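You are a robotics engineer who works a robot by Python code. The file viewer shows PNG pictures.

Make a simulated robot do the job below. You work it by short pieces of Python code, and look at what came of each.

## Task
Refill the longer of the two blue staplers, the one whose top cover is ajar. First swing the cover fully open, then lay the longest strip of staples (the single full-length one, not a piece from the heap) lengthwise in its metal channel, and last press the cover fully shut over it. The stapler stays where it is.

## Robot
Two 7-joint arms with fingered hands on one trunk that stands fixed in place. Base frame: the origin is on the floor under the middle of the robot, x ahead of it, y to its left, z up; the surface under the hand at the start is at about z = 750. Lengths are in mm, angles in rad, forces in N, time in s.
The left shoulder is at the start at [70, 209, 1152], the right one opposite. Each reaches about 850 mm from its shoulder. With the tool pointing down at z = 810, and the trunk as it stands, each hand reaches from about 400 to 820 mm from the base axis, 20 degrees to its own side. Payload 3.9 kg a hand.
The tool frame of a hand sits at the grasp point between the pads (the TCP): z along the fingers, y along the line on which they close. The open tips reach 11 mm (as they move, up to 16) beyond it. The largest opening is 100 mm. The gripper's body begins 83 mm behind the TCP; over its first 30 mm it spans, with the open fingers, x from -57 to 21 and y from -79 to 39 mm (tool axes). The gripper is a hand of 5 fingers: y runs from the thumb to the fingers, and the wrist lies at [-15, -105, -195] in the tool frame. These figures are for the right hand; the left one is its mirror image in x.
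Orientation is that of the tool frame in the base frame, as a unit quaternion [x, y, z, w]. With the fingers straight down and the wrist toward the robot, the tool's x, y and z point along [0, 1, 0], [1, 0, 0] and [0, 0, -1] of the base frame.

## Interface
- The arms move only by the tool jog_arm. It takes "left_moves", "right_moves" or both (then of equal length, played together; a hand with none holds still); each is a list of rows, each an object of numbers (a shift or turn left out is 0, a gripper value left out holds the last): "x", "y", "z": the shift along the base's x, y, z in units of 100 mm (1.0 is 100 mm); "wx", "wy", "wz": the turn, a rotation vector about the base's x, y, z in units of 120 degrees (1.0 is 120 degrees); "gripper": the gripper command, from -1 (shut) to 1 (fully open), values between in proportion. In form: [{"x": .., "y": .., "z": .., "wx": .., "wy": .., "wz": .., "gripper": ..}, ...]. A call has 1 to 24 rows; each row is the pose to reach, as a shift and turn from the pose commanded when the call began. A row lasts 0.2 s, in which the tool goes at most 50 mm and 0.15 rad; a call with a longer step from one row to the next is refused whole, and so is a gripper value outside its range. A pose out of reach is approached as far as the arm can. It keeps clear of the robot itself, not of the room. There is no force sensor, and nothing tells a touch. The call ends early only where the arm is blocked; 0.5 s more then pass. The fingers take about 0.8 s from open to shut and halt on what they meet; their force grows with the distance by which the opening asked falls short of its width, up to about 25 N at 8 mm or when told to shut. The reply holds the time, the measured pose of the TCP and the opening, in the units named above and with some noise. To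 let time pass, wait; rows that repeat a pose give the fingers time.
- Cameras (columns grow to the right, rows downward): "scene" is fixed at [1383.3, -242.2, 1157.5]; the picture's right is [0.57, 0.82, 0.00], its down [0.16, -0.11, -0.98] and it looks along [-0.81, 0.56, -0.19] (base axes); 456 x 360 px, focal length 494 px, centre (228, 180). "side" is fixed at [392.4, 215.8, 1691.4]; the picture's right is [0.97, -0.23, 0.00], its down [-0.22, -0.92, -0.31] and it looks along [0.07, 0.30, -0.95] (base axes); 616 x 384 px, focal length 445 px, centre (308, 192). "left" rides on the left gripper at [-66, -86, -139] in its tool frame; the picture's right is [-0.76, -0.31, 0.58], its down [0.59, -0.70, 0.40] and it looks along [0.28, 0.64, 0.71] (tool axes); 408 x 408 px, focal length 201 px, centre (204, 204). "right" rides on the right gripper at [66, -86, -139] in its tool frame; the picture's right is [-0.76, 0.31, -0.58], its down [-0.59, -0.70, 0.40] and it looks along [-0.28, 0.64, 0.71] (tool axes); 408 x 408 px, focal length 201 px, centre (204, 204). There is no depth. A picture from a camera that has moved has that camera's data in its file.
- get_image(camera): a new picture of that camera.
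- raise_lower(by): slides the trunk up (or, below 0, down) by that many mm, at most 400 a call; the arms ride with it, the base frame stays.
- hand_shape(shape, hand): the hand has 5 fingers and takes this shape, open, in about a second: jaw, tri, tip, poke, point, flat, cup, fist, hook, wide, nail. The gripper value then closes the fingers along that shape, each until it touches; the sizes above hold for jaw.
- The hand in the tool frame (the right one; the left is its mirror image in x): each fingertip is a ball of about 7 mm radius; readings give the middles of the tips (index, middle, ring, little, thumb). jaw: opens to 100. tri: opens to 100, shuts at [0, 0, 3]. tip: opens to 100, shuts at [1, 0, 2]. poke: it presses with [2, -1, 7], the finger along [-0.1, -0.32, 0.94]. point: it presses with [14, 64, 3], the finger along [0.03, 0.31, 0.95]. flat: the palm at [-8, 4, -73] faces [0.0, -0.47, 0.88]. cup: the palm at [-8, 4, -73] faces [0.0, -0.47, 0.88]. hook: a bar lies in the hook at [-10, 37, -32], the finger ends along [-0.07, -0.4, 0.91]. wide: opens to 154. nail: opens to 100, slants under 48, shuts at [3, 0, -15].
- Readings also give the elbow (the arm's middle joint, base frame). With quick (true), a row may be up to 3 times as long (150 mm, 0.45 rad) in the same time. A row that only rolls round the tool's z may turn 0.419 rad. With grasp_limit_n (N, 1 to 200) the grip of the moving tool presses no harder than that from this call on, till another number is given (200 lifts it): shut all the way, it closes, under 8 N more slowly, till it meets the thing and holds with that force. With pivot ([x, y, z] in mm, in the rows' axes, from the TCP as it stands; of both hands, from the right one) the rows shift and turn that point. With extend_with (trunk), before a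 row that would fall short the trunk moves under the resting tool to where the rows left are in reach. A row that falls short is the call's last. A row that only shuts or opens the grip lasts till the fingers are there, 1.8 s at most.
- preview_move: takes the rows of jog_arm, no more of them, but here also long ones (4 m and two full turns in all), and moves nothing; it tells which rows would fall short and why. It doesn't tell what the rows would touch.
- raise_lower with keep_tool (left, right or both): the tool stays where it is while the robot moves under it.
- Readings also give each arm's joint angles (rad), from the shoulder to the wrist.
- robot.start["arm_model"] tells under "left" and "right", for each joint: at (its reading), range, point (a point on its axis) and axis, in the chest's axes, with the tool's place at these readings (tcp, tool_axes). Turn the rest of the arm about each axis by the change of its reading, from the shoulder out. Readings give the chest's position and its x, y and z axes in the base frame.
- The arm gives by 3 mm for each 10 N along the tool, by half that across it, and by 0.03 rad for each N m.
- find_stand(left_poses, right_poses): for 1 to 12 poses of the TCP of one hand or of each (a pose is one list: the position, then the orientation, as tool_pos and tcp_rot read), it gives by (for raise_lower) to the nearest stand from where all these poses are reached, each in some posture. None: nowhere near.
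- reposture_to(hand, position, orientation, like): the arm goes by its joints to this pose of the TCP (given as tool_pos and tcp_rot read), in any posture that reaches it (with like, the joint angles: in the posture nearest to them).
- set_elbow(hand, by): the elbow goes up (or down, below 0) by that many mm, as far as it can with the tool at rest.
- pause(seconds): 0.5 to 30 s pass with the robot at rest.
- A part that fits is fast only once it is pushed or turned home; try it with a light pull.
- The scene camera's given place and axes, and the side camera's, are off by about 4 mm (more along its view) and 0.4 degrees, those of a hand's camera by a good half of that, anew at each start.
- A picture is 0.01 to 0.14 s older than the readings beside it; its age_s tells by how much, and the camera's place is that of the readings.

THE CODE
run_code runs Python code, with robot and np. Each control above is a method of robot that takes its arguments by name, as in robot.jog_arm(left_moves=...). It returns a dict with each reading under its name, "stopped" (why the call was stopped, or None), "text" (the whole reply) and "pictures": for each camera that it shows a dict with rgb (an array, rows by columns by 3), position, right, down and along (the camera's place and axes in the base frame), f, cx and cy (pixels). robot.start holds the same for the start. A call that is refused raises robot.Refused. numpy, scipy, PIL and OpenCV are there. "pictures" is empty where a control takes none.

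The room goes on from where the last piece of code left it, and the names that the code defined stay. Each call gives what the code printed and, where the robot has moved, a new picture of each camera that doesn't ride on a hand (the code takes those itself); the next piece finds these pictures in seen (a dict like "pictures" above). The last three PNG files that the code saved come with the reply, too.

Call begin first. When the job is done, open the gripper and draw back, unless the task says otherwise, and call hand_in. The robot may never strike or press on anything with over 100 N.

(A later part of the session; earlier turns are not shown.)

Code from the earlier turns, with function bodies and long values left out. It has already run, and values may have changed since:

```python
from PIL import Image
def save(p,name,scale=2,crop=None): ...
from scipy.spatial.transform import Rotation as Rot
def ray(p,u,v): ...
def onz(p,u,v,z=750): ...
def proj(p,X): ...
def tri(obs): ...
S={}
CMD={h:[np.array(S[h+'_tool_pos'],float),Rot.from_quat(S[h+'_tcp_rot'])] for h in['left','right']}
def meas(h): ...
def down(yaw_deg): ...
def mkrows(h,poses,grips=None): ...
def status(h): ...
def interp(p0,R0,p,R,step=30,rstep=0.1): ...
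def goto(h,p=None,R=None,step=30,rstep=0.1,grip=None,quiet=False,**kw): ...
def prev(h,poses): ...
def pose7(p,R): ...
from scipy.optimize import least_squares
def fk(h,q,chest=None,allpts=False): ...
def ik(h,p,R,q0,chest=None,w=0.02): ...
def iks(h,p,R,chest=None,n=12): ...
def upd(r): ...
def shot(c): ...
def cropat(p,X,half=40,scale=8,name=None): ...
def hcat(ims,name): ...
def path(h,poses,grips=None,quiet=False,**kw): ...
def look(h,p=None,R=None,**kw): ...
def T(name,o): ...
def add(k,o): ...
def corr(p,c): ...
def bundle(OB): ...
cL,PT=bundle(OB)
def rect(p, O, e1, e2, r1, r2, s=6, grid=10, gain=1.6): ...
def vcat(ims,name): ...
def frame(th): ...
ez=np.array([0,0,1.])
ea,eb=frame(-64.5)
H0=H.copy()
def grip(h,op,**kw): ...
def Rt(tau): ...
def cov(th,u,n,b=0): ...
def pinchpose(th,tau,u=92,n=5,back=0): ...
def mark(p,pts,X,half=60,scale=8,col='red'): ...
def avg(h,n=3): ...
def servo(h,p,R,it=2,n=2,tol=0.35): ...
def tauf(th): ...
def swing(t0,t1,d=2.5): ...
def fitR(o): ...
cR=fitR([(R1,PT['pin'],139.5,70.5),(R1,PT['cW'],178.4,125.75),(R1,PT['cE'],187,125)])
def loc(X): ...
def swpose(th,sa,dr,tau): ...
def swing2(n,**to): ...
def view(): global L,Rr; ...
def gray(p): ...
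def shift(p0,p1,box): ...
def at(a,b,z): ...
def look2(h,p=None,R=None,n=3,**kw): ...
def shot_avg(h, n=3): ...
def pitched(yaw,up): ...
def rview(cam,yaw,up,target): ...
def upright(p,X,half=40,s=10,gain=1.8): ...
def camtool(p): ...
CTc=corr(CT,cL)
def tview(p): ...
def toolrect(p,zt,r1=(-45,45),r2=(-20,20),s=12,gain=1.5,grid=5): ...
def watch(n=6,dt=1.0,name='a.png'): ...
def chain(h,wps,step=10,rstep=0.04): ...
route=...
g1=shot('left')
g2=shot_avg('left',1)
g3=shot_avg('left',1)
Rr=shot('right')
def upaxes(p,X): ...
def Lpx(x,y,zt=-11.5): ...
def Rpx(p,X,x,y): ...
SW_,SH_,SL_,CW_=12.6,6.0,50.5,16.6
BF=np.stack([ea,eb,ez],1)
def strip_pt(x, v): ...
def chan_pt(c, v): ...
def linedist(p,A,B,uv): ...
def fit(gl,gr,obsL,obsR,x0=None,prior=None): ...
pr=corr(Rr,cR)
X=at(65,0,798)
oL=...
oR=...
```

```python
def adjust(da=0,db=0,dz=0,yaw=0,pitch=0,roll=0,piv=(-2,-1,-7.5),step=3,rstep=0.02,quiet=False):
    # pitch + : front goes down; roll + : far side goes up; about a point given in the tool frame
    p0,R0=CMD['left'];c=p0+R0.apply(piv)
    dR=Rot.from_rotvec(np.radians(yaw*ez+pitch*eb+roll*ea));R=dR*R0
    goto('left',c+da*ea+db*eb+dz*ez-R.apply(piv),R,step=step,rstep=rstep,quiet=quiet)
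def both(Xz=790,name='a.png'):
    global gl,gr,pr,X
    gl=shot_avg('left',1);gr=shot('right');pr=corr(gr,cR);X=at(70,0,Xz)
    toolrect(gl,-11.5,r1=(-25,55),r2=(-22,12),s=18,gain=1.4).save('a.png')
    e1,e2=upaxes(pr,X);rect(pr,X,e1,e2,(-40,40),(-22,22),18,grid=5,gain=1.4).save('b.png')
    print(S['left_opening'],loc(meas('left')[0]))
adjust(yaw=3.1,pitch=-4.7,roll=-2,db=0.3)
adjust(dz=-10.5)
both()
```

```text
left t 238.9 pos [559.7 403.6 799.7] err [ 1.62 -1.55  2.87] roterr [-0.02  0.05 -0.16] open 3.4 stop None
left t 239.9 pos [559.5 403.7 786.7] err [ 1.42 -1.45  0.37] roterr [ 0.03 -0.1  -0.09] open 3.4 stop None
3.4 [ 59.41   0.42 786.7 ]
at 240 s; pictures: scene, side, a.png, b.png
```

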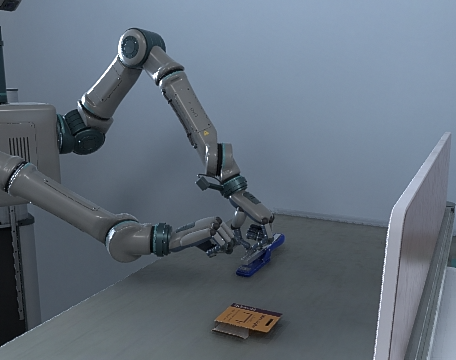

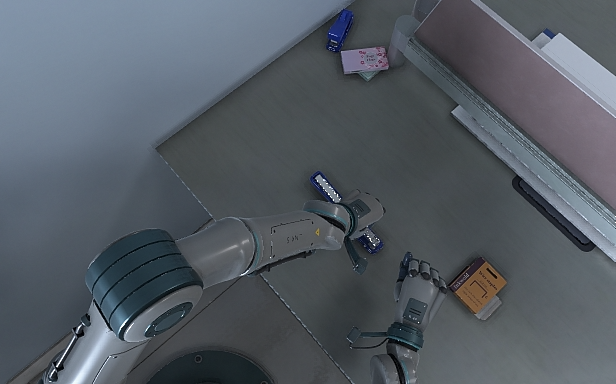

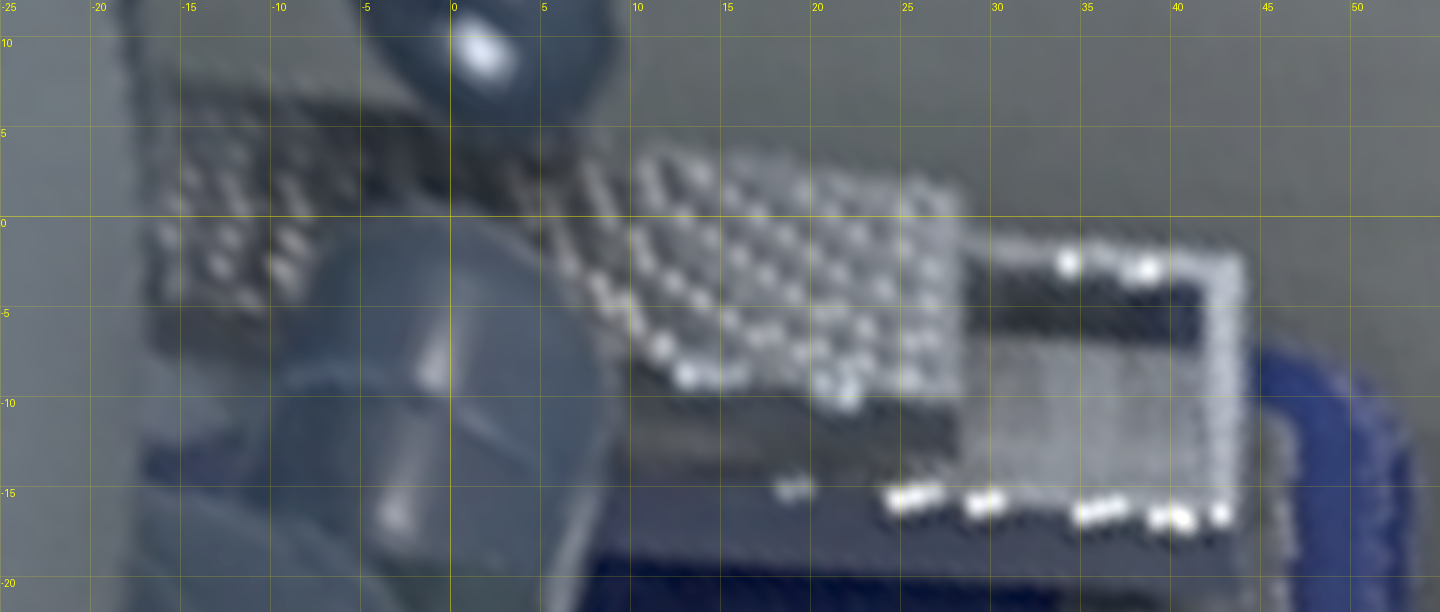

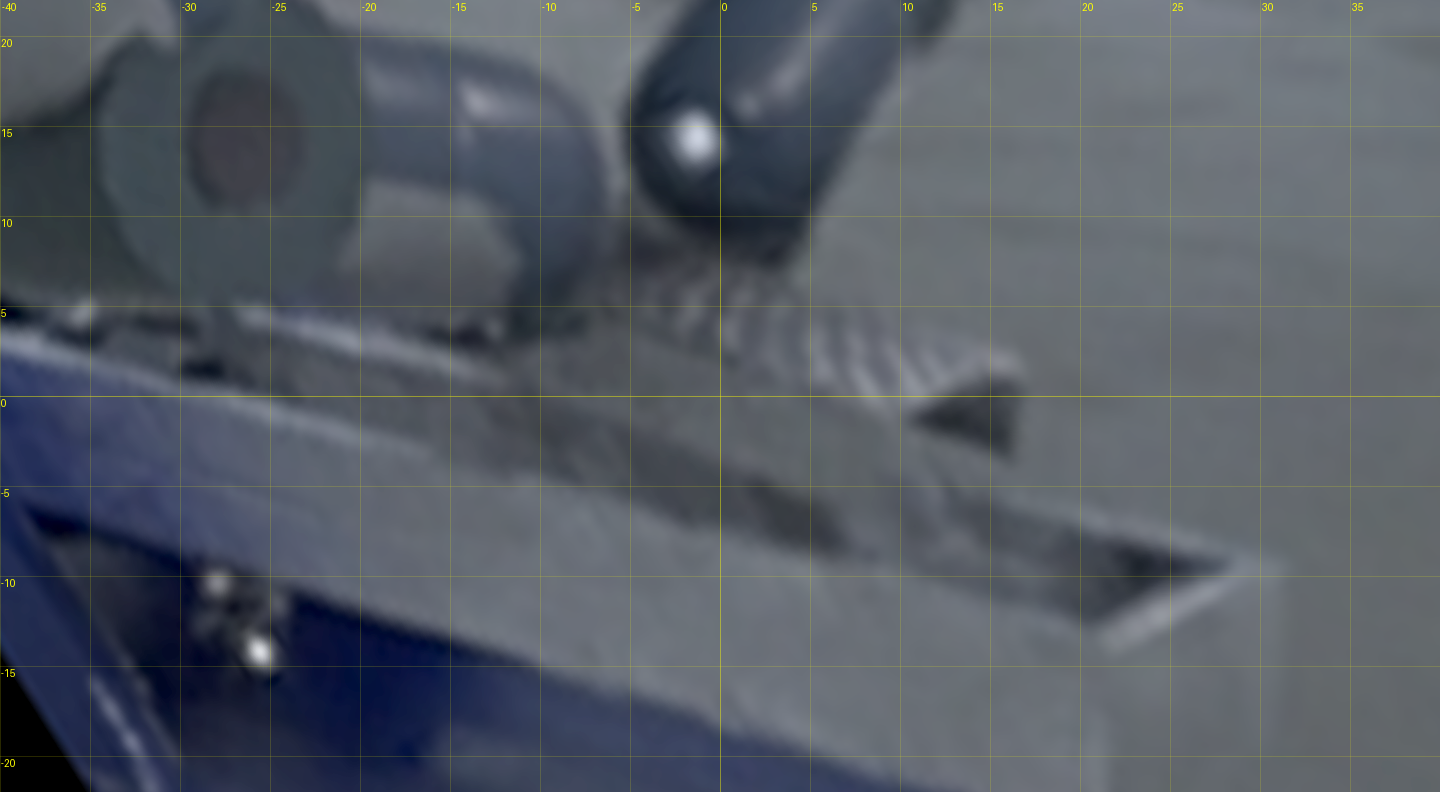

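```python
def lp(px,py): return Lpx(px/18-25,12-py/18)
def rp(px,py): return Rpx(pr,X,px/18-40,22-py/18)
oL=[('s',(1,1,1),lp(962,187)),('s',(1,-1,1),lp(958,403)),('s',(1,-1,-1),lp(958,460)),('s',(1,1),lp(180,80)),('s',(-1,-1),lp(170,355)),
    ('c',(0,1,0),lp(1243,252)),('c',(0,-1,0),lp(1238,531)),('c',(-1,0),lp(900,511)),('c',(1,0),lp(990,230)),('c',(-1,0),lp(170,447))]
oR=[('s',(1,1,1),rp(1023,360)),('s',(1,1,-1),rp(1016,460)),('s',(1,-1,1),rp(885,412)),('s',(-1,-1),rp(600,412)),('s',(-1,-1),rp(760,475)),
    ('c',(0,1,0),rp(1287,565)),('c',(0,-1,0),rp(1105,655)),('c',(-1,0),rp(360,445)),('c',(1,0),rp(360,330))]
Z=fit(gl,gr,oL,oR)
```

```text
strip [ 59.98   0.31 794.62   1.66   6.4    0.15] sd [0.24 0.53 0.92 0.71 1.1  1.22]
chan [100.92   1.66 785.93   0.99] sd [0.2  0.44 0.8  0.29] dR [-0.09  0.45  1.29]
res [-0.6 -0.1 -0.1  0.7  1.  -1.2  1.3 -1.   0.9  1.1 -0.7  0.1  1.5 -1.3
  0.1  0.5  0.2 -0.8  0.2 -0.3 -0.5 -0.1  0.   0.3  0.3  1.  -0.9  0.3
 -1.3 -0.1  0.3  0.9  0. ]
front near [-16.14  -6.64   2.87]
front far [-16.28   5.96   2.91]
rear near [-66.32  -7.23   8.5 ]
rear far [-66.46   5.37   8.53]
at 240 s; pictures: none, as the robot has not moved
```

```python
adjust(db=0.3,dz=-2.6,yaw=-0.3)
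both()
```

```text
left t 241.0 pos [560.9 403.9 785.5] err [ 2.54 -1.38  1.77] roterr [ 0.03 -0.1   0.21] open 3.4 stop None
3.4 [ 59.92   1.72 785.6 ]
at 241 s; pictures: scene, side, a.png, b.png
```

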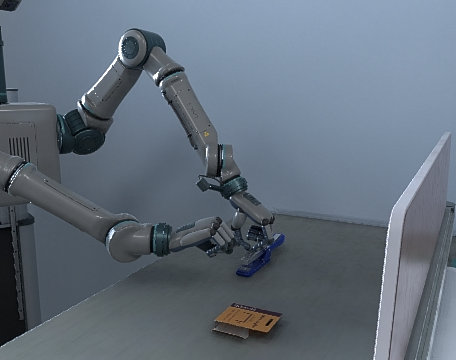

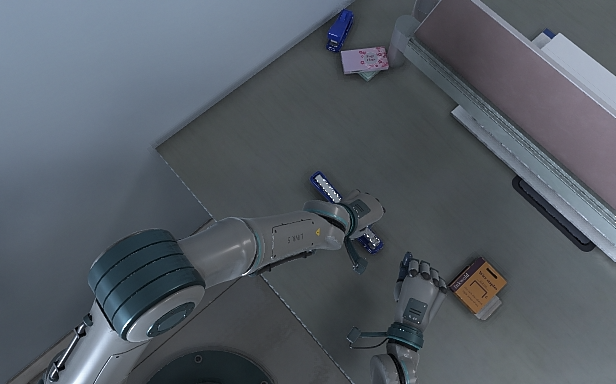

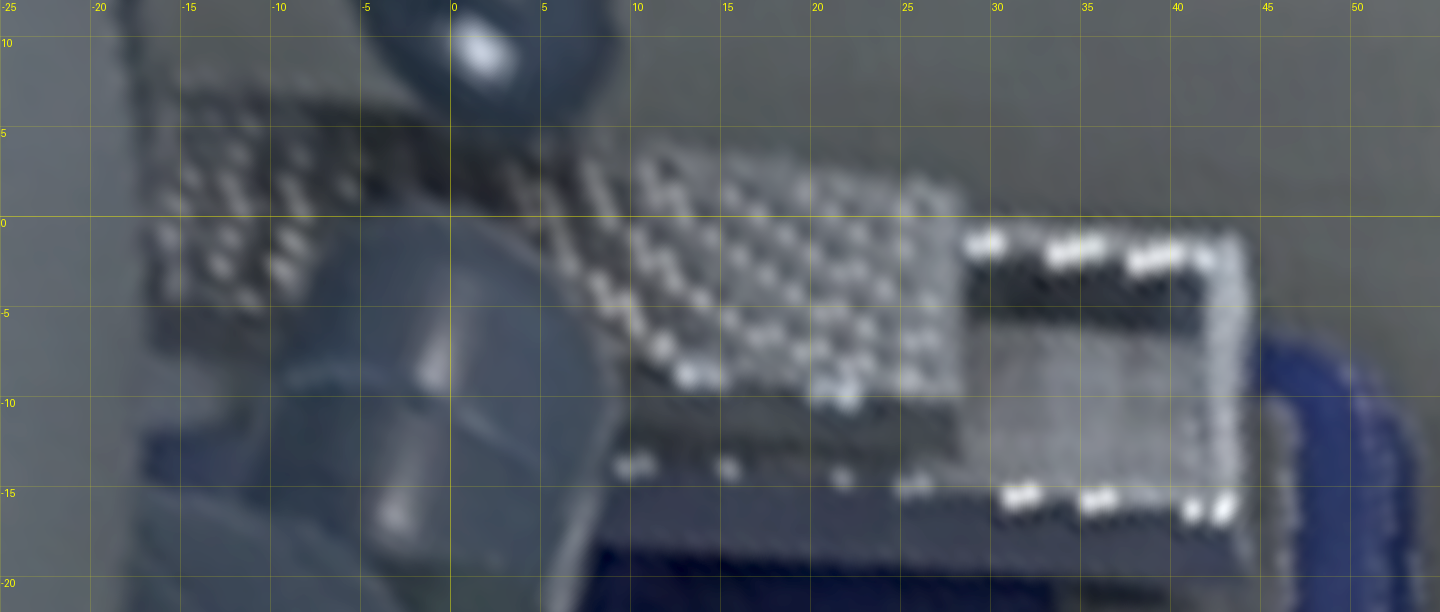

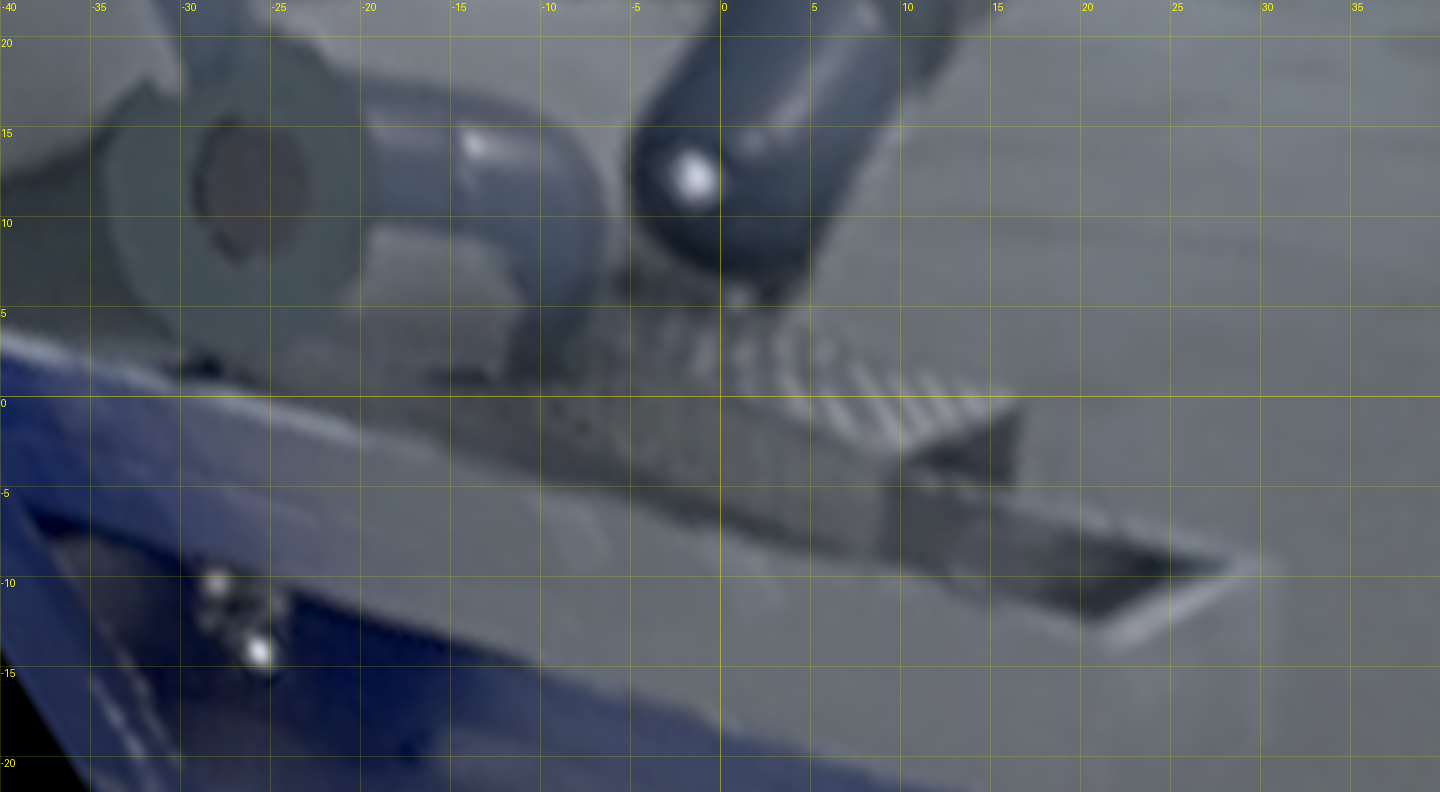

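```python
adjust(db=0.15,dz=-2.2)
both()
```

```text
left t 241.9 pos [560.8 404.  782.7] err [ 2.3  -1.34  1.17] roterr [ 0.03 -0.1   0.21] open 3.4 stop None
3.4 [ 59.79   1.9  782.8 ]
at 242 s; pictures: scene, side, a.png, b.png
```

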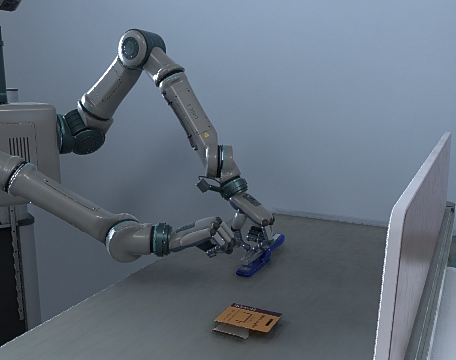

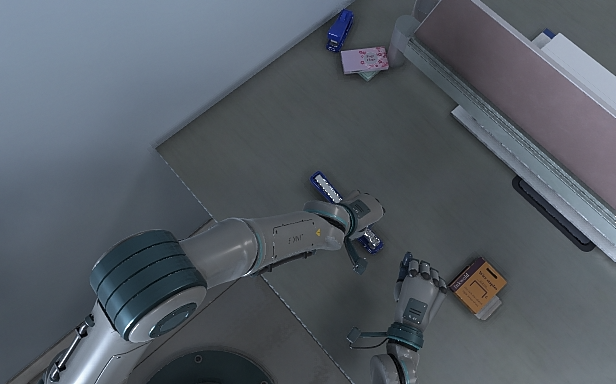

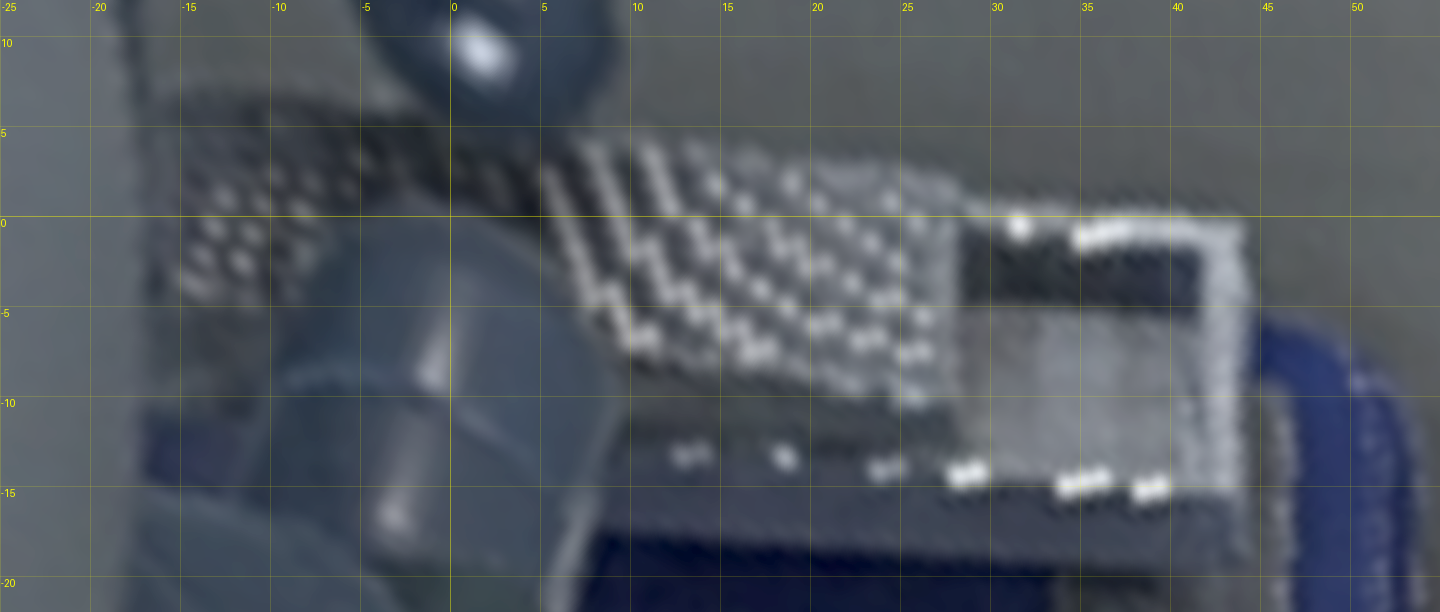

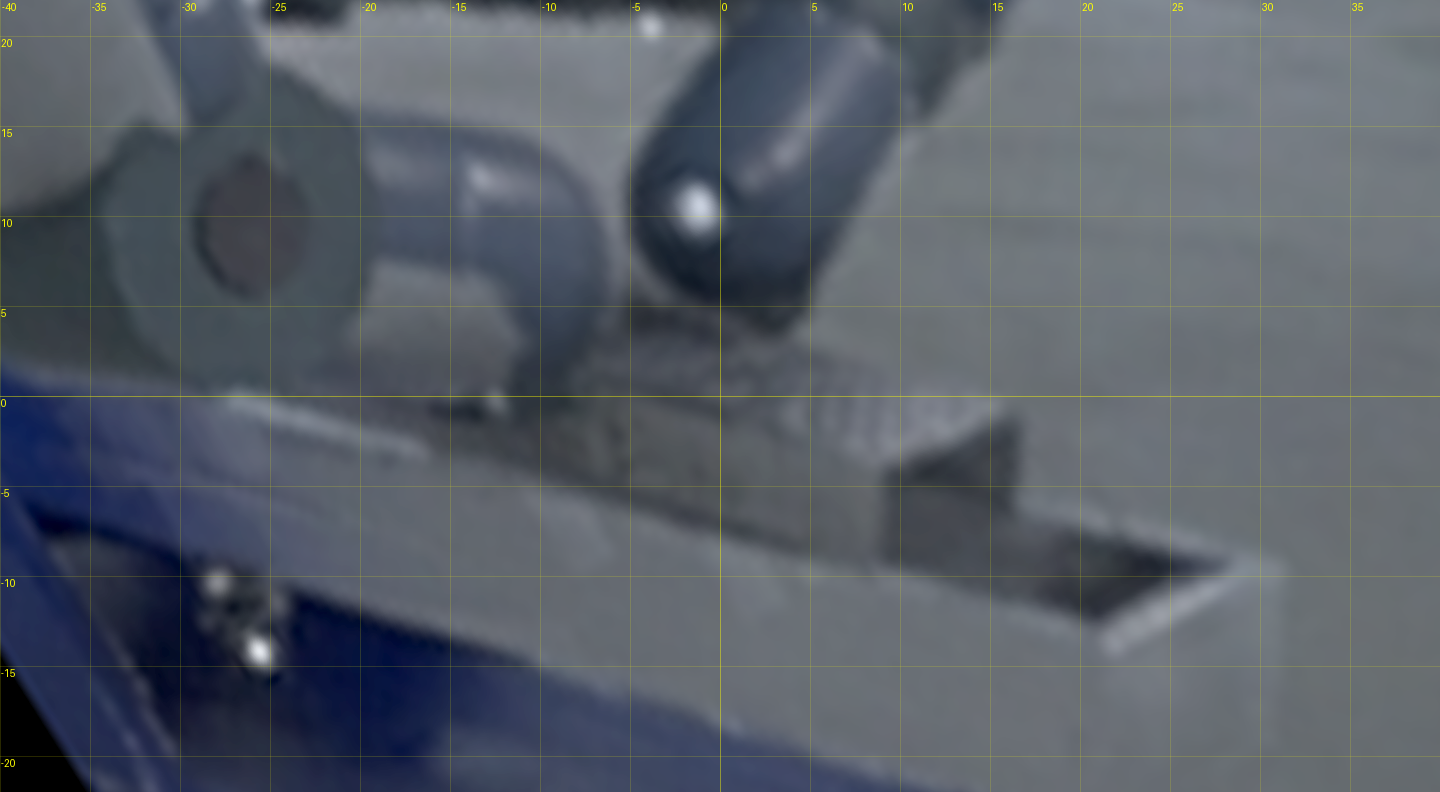

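```python
PV=(-2,-0.5,-4.5)
adjust(dz=5.0,quiet=True)
adjust(pitch=4,roll=-8,db=-0.9,piv=PV)
both()
```

```text
left t 245.0 pos [560.  405.  788.9] err [3.03 0.03 2.23] roterr [-0.01 -0.06 -0.17] open 3.4 stop None
3.4 [ 58.18   1.56 788.6 ]
at 245 s; pictures: scene, side, a.png, b.png
```

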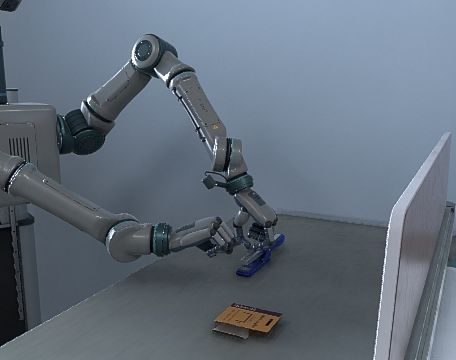

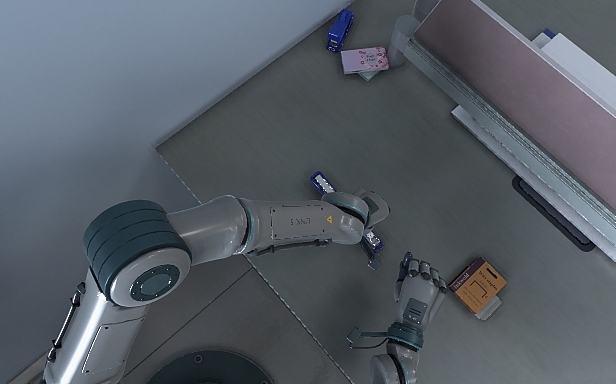

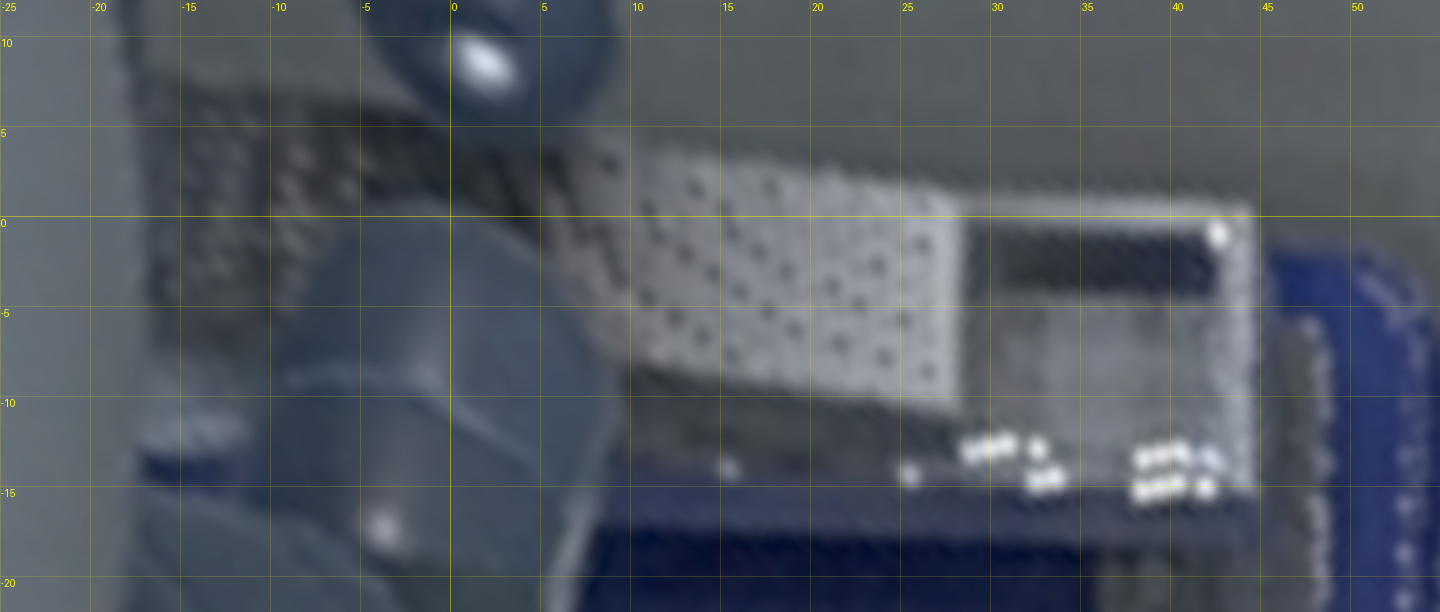

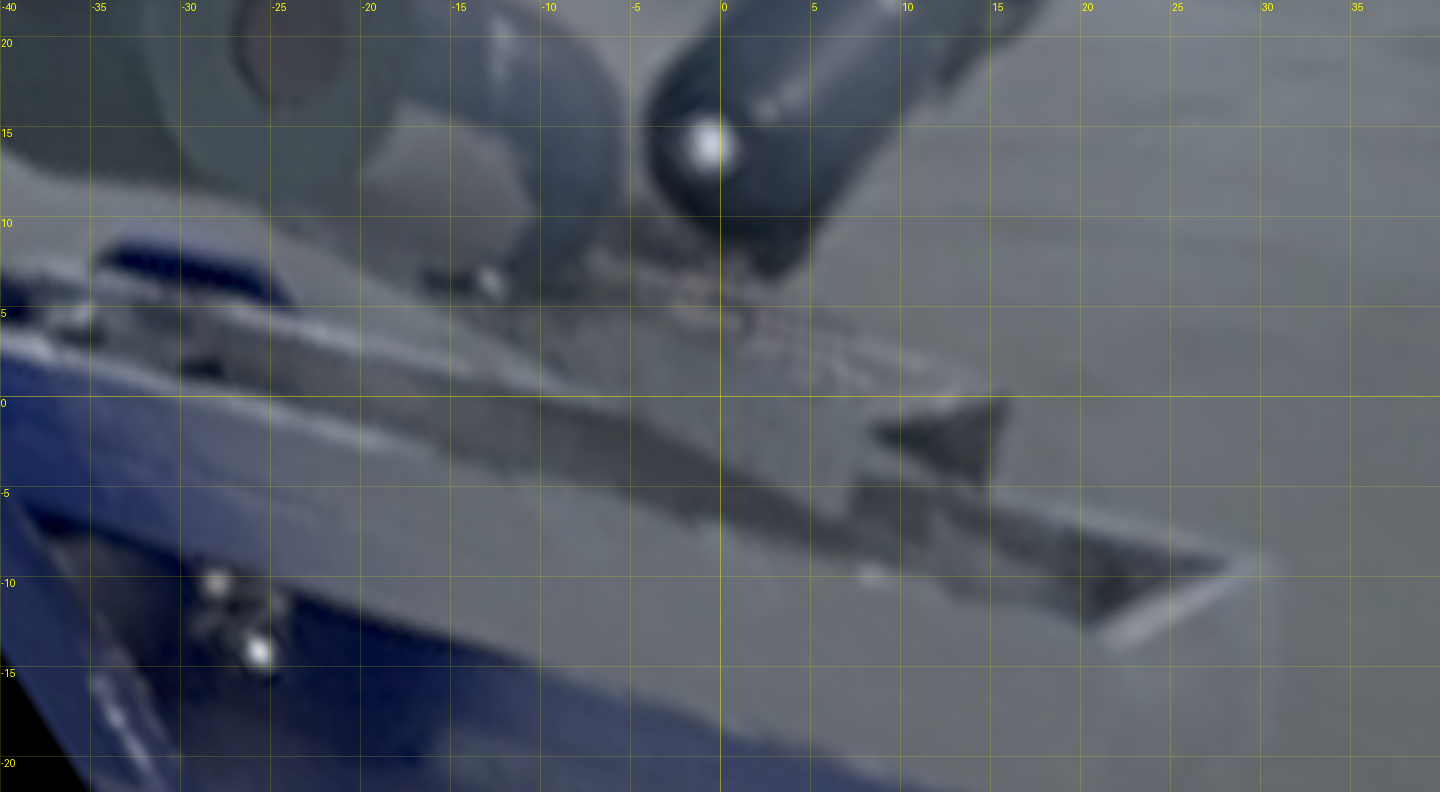

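```python
chR=[('c',(0,1,0),rp(1287,565)),('c',(0,-1,0),rp(1105,655)),('c',(-1,0),rp(360,445)),('c',(1,0),rp(360,330))]
oL=[('s',(1,1,1),lp(960,196)),('s',(1,-1,1),lp(955,415)),('s',(1,1),lp(180,80)),('s',(-1,-1),lp(170,355)),
    ('c',(0,1,0),lp(1255,205)),('c',(0,-1,0),lp(1255,499)),('c',(-1,0),lp(900,486)),('c',(1,0),lp(1000,191)),('c',(-1,0),lp(170,452))]
oR=[('s',(1,1,1),rp(1012,387)),('s',(1,1,-1),rp(988,492)),('s',(1,-1,1),rp(868,420)),('s',(1,-1,-1),rp(842,515)),('s',(-1,-1),rp(620,410))]+chR
Z=fit(gl,gr,oL,oR)
```

```text
strip [ 59.79   0.91 794.97  -0.56   9.87  -6.37] sd [0.3  0.4  0.95 0.58 1.17 1.15]
chan [101.14   2.37 785.46   0.86] sd [0.23 0.34 0.8  0.28] dR [ 0.28 -0.06  1.11]
res [-0.1 -0.7  0.2  0.1  1.1 -1.   0.3  0.3 -0.5  0.4  0.5 -0.8  0.2 -0.2
  0.3 -0.  -0.2  0.5 -1.2 -0.7  0.9 -0.2  0.2  0.5  0.9 -0.8  0.4 -1.2
  0.2 -0.   0.7 -0.4]
front near [-17.06  -8.04   2.93]
front far [-16.99   4.49   1.55]
rear near [-66.79  -6.81  11.58]
rear far [-66.72   5.72  10.2 ]
at 245 s; pictures: none, as the robot has not moved
```

```python
adjust(yaw=1.0,db=0.2,dz=-3.6,piv=PV)
both();Image.open('a.png').save('a0.png');Image.open('b.png').save('b0.png')
adjust(db=1.4,dz=-0.3)
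both()
vcat([Image.open('a0.png'),Image.open('a.png')],'a.png');vcat([Image.open('b0.png').crop((0,200,1440,720)),Image.open('b.png').crop((0,200,1440,720))],'b.png')
import os;os.remove('a0.png');os.remove('b0.png')
```

```text
left t 246.2 pos [559.7 404.2 784.7] err [ 2.58 -0.84  1.63] roterr [ 0.05 -0.04 -0.45] open 3.3 stop None
3.3 [ 58.91   0.76 784.6 ]
left t 247.3 pos [560.4 404.7 784.4] err [ 2.02 -0.94  1.63] roterr [-0.2  -0.01 -0.33] open 2.8 stop None
2.8 [ 58.94   1.75 784.3 ]
at 248 s; pictures: scene, side, a.png, b.png
```

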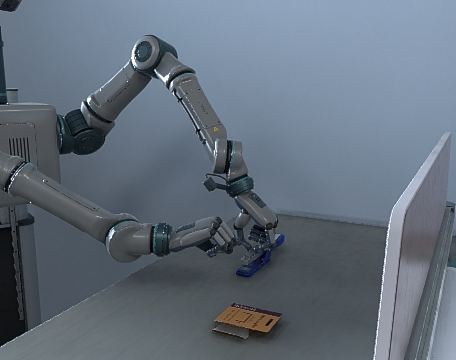

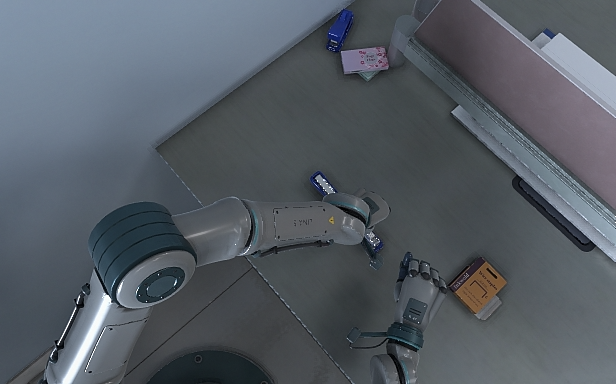

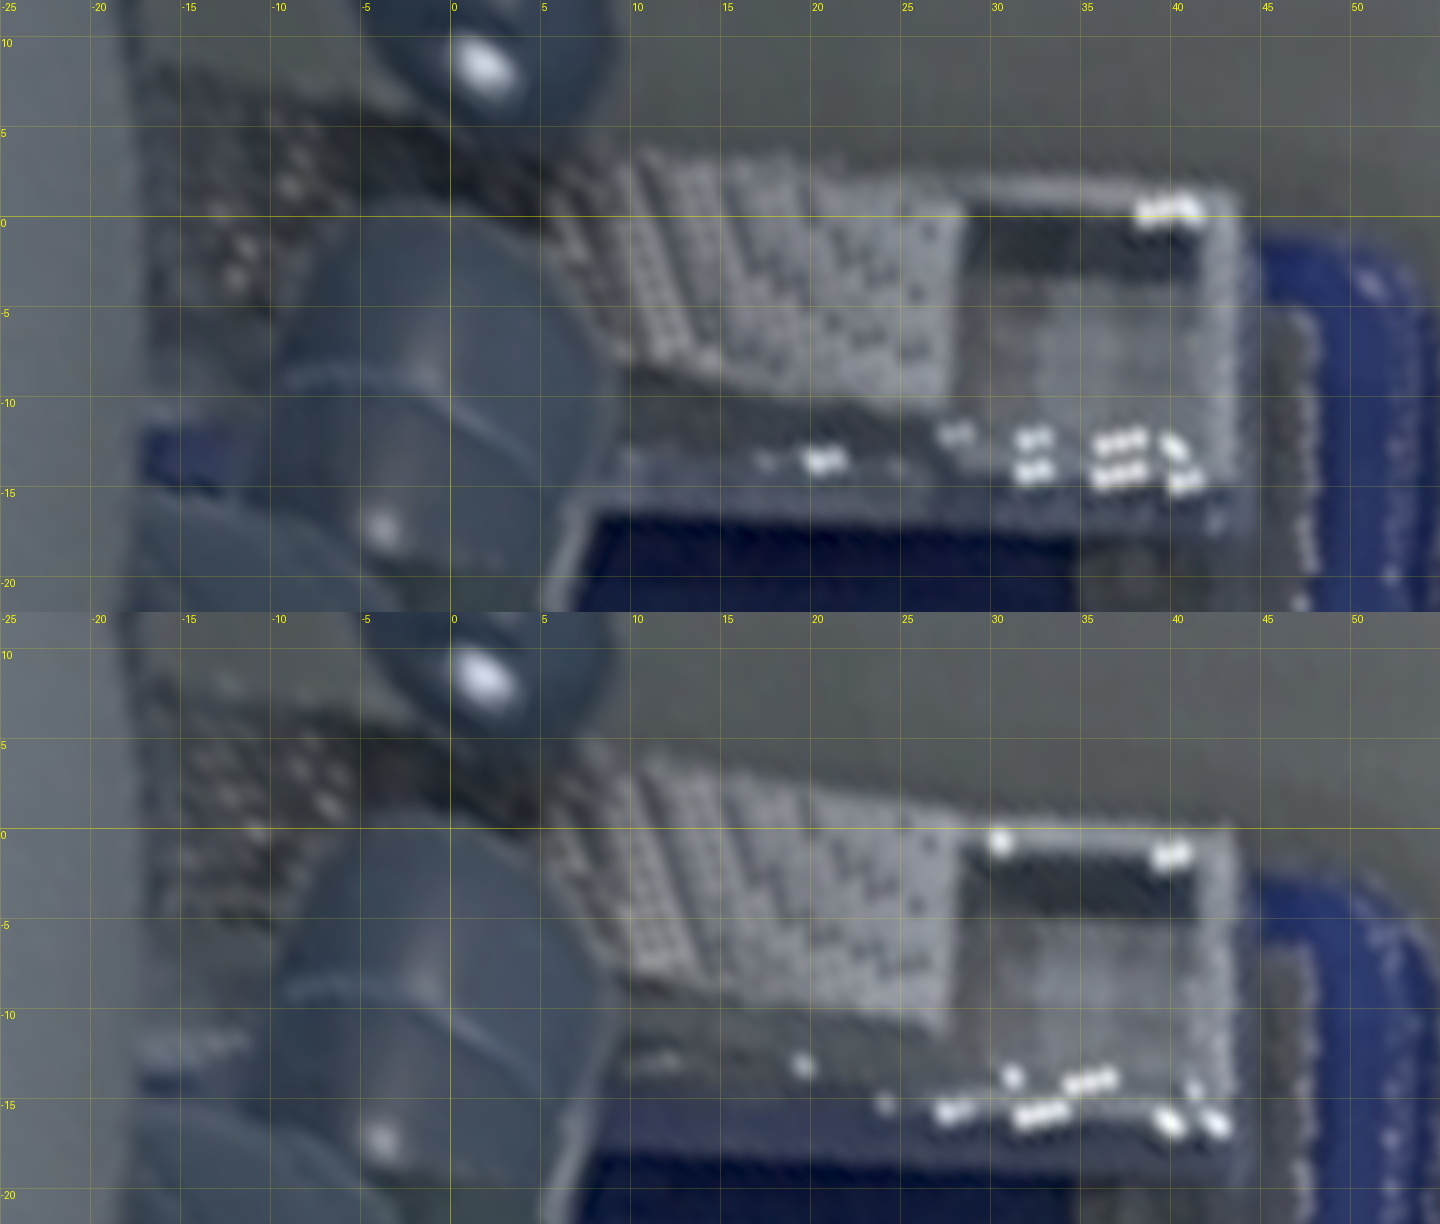

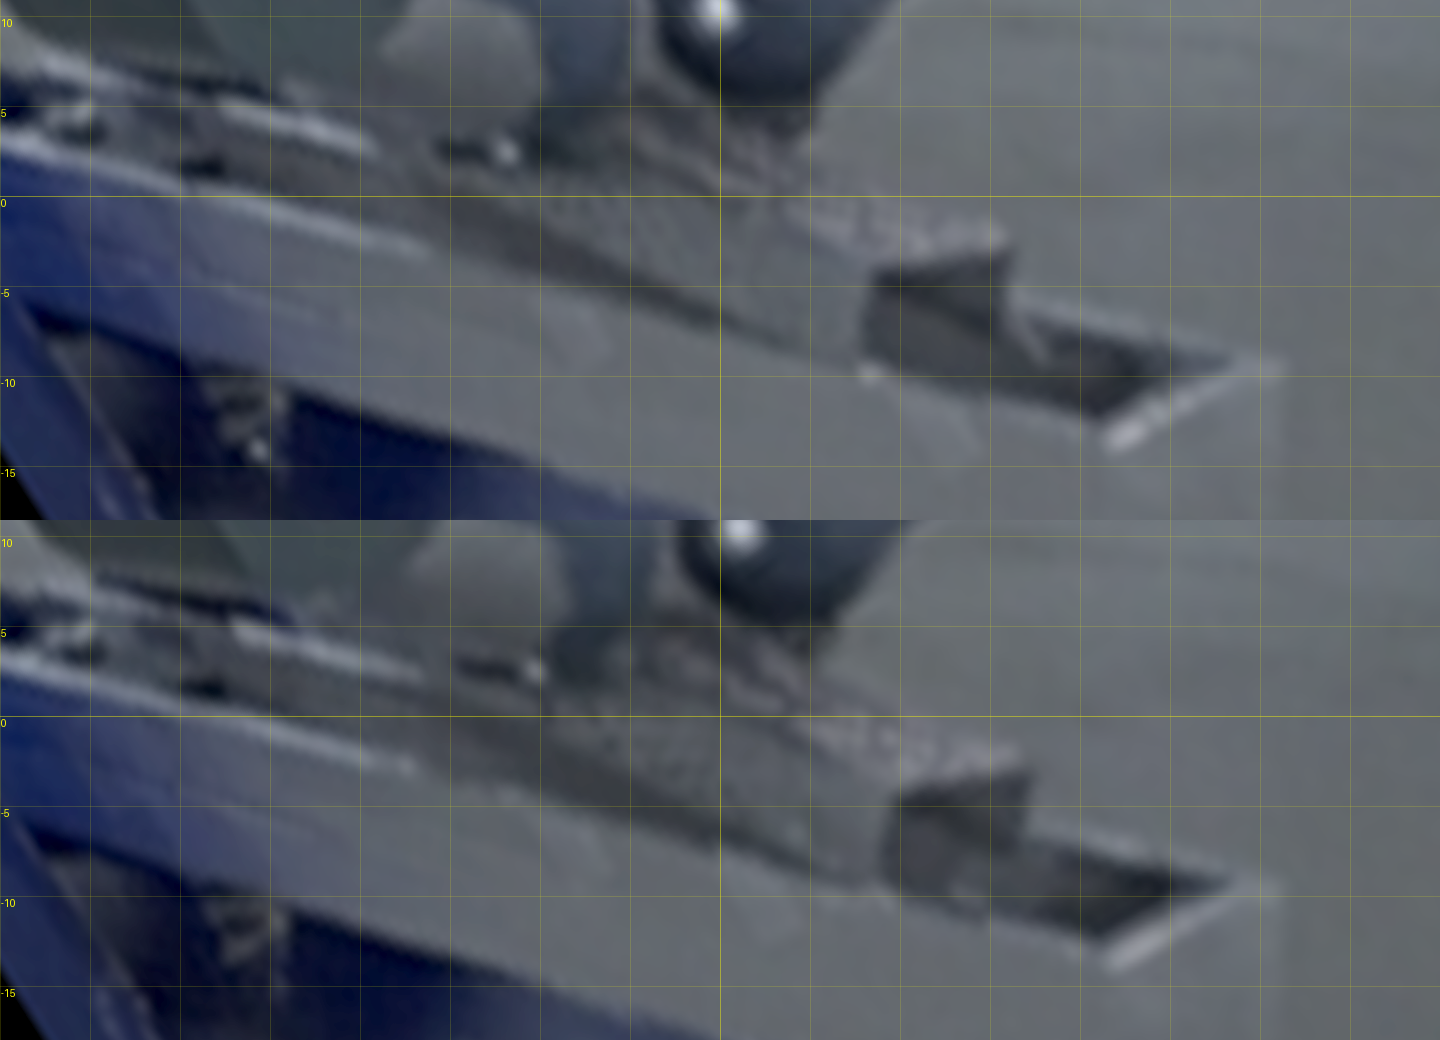

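```python
adjust(db=0.7,dz=-0.2,quiet=True)
adjust(dz=-1.2)
both()
```

```text
left t 248.6 pos [560.5 403.7 782.9] err [ 1.48 -2.24  1.53] roterr [-0.19 -0.01 -0.17] open 2.8 stop None
2.8 [ 59.93   1.5  782.7 ]
at 249 s; pictures: scene, side, a.png, b.png
```

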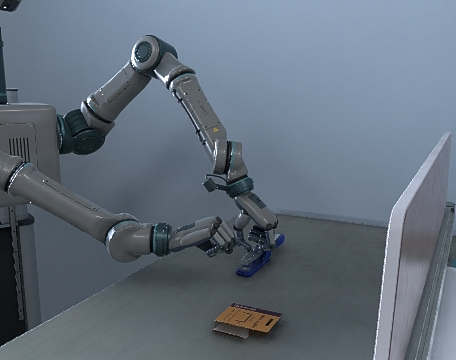

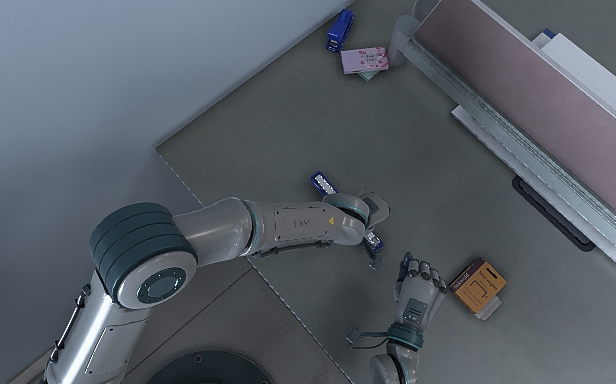

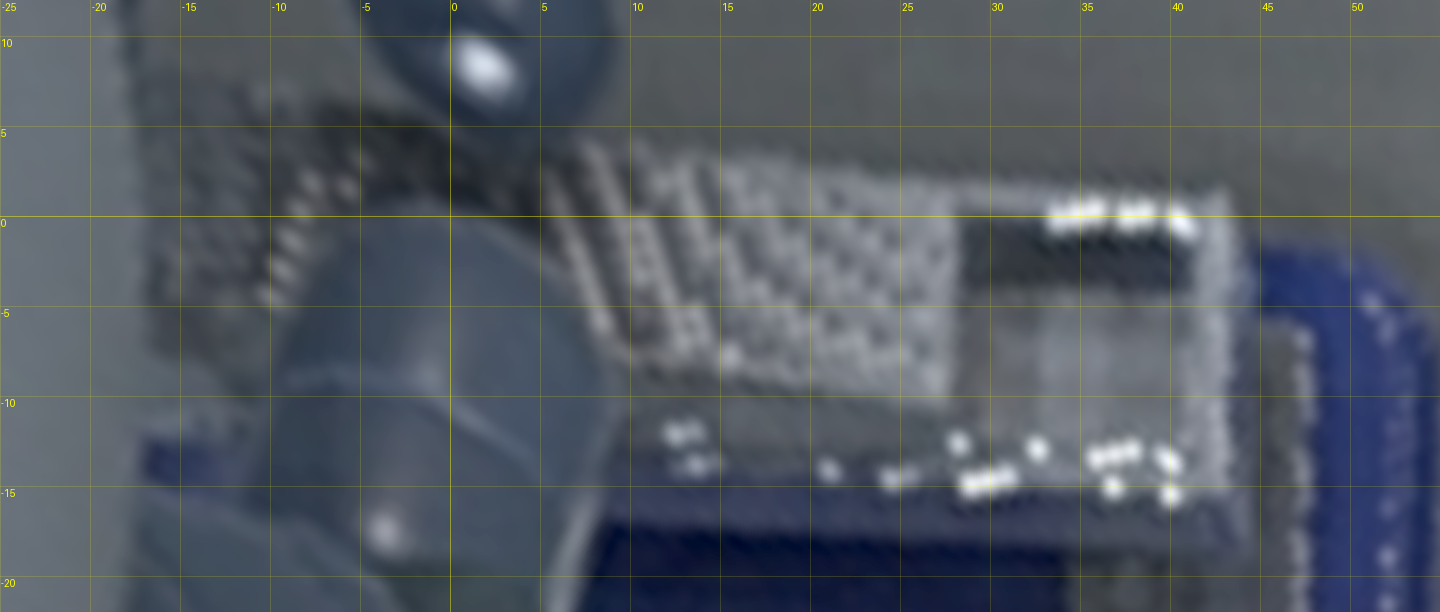

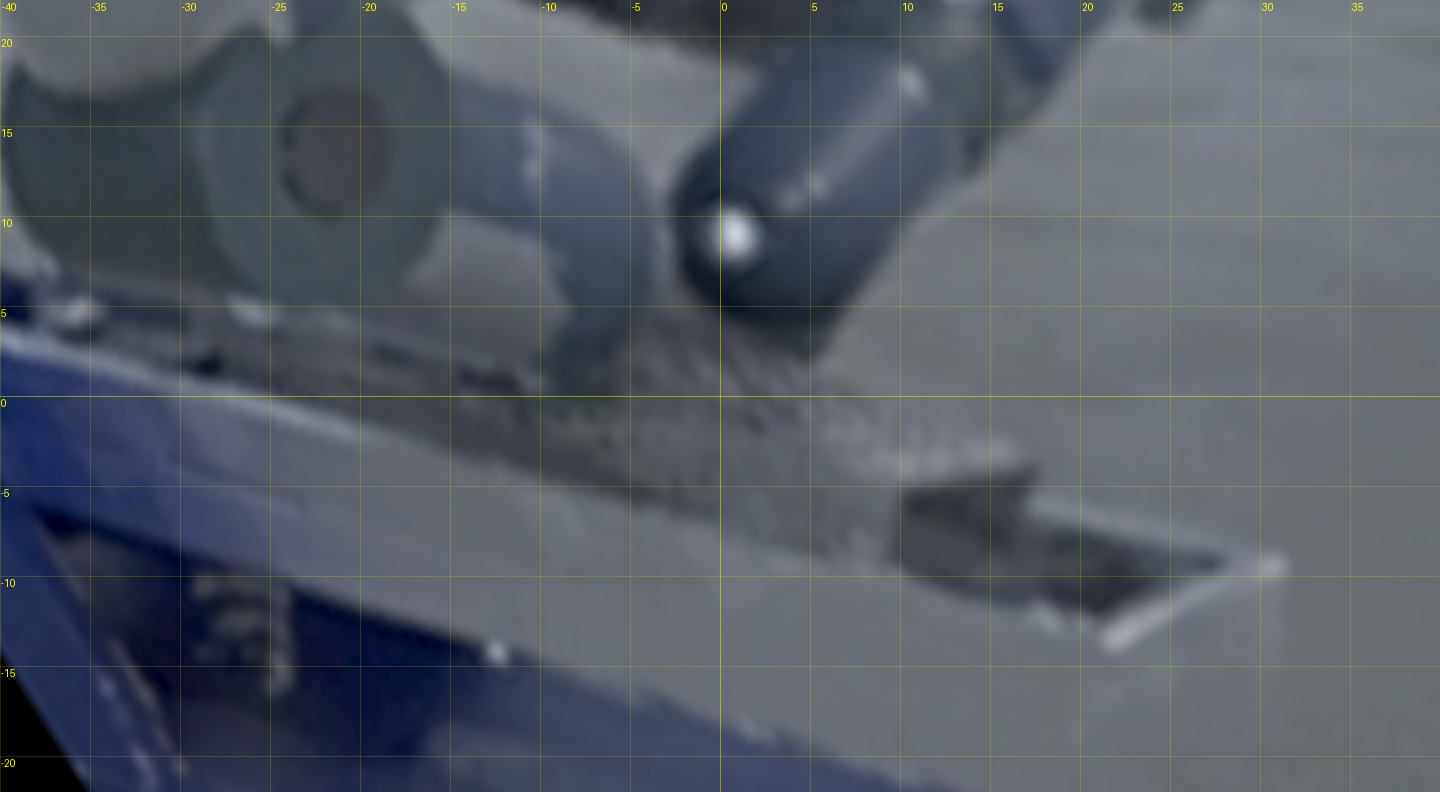

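```python
adjust(db=0.9,quiet=True)
adjust(dz=-1.0)
both()
```

```text
left t 250.0 pos [561.6 405.4 782.3] err [ 1.77 -0.93  1.93] roterr [-0.19 -0.01 -0.17] open 2.8 stop None
2.5 [ 58.91   3.31 782.2 ]
at 251 s; pictures: scene, side, a.png, b.png
```

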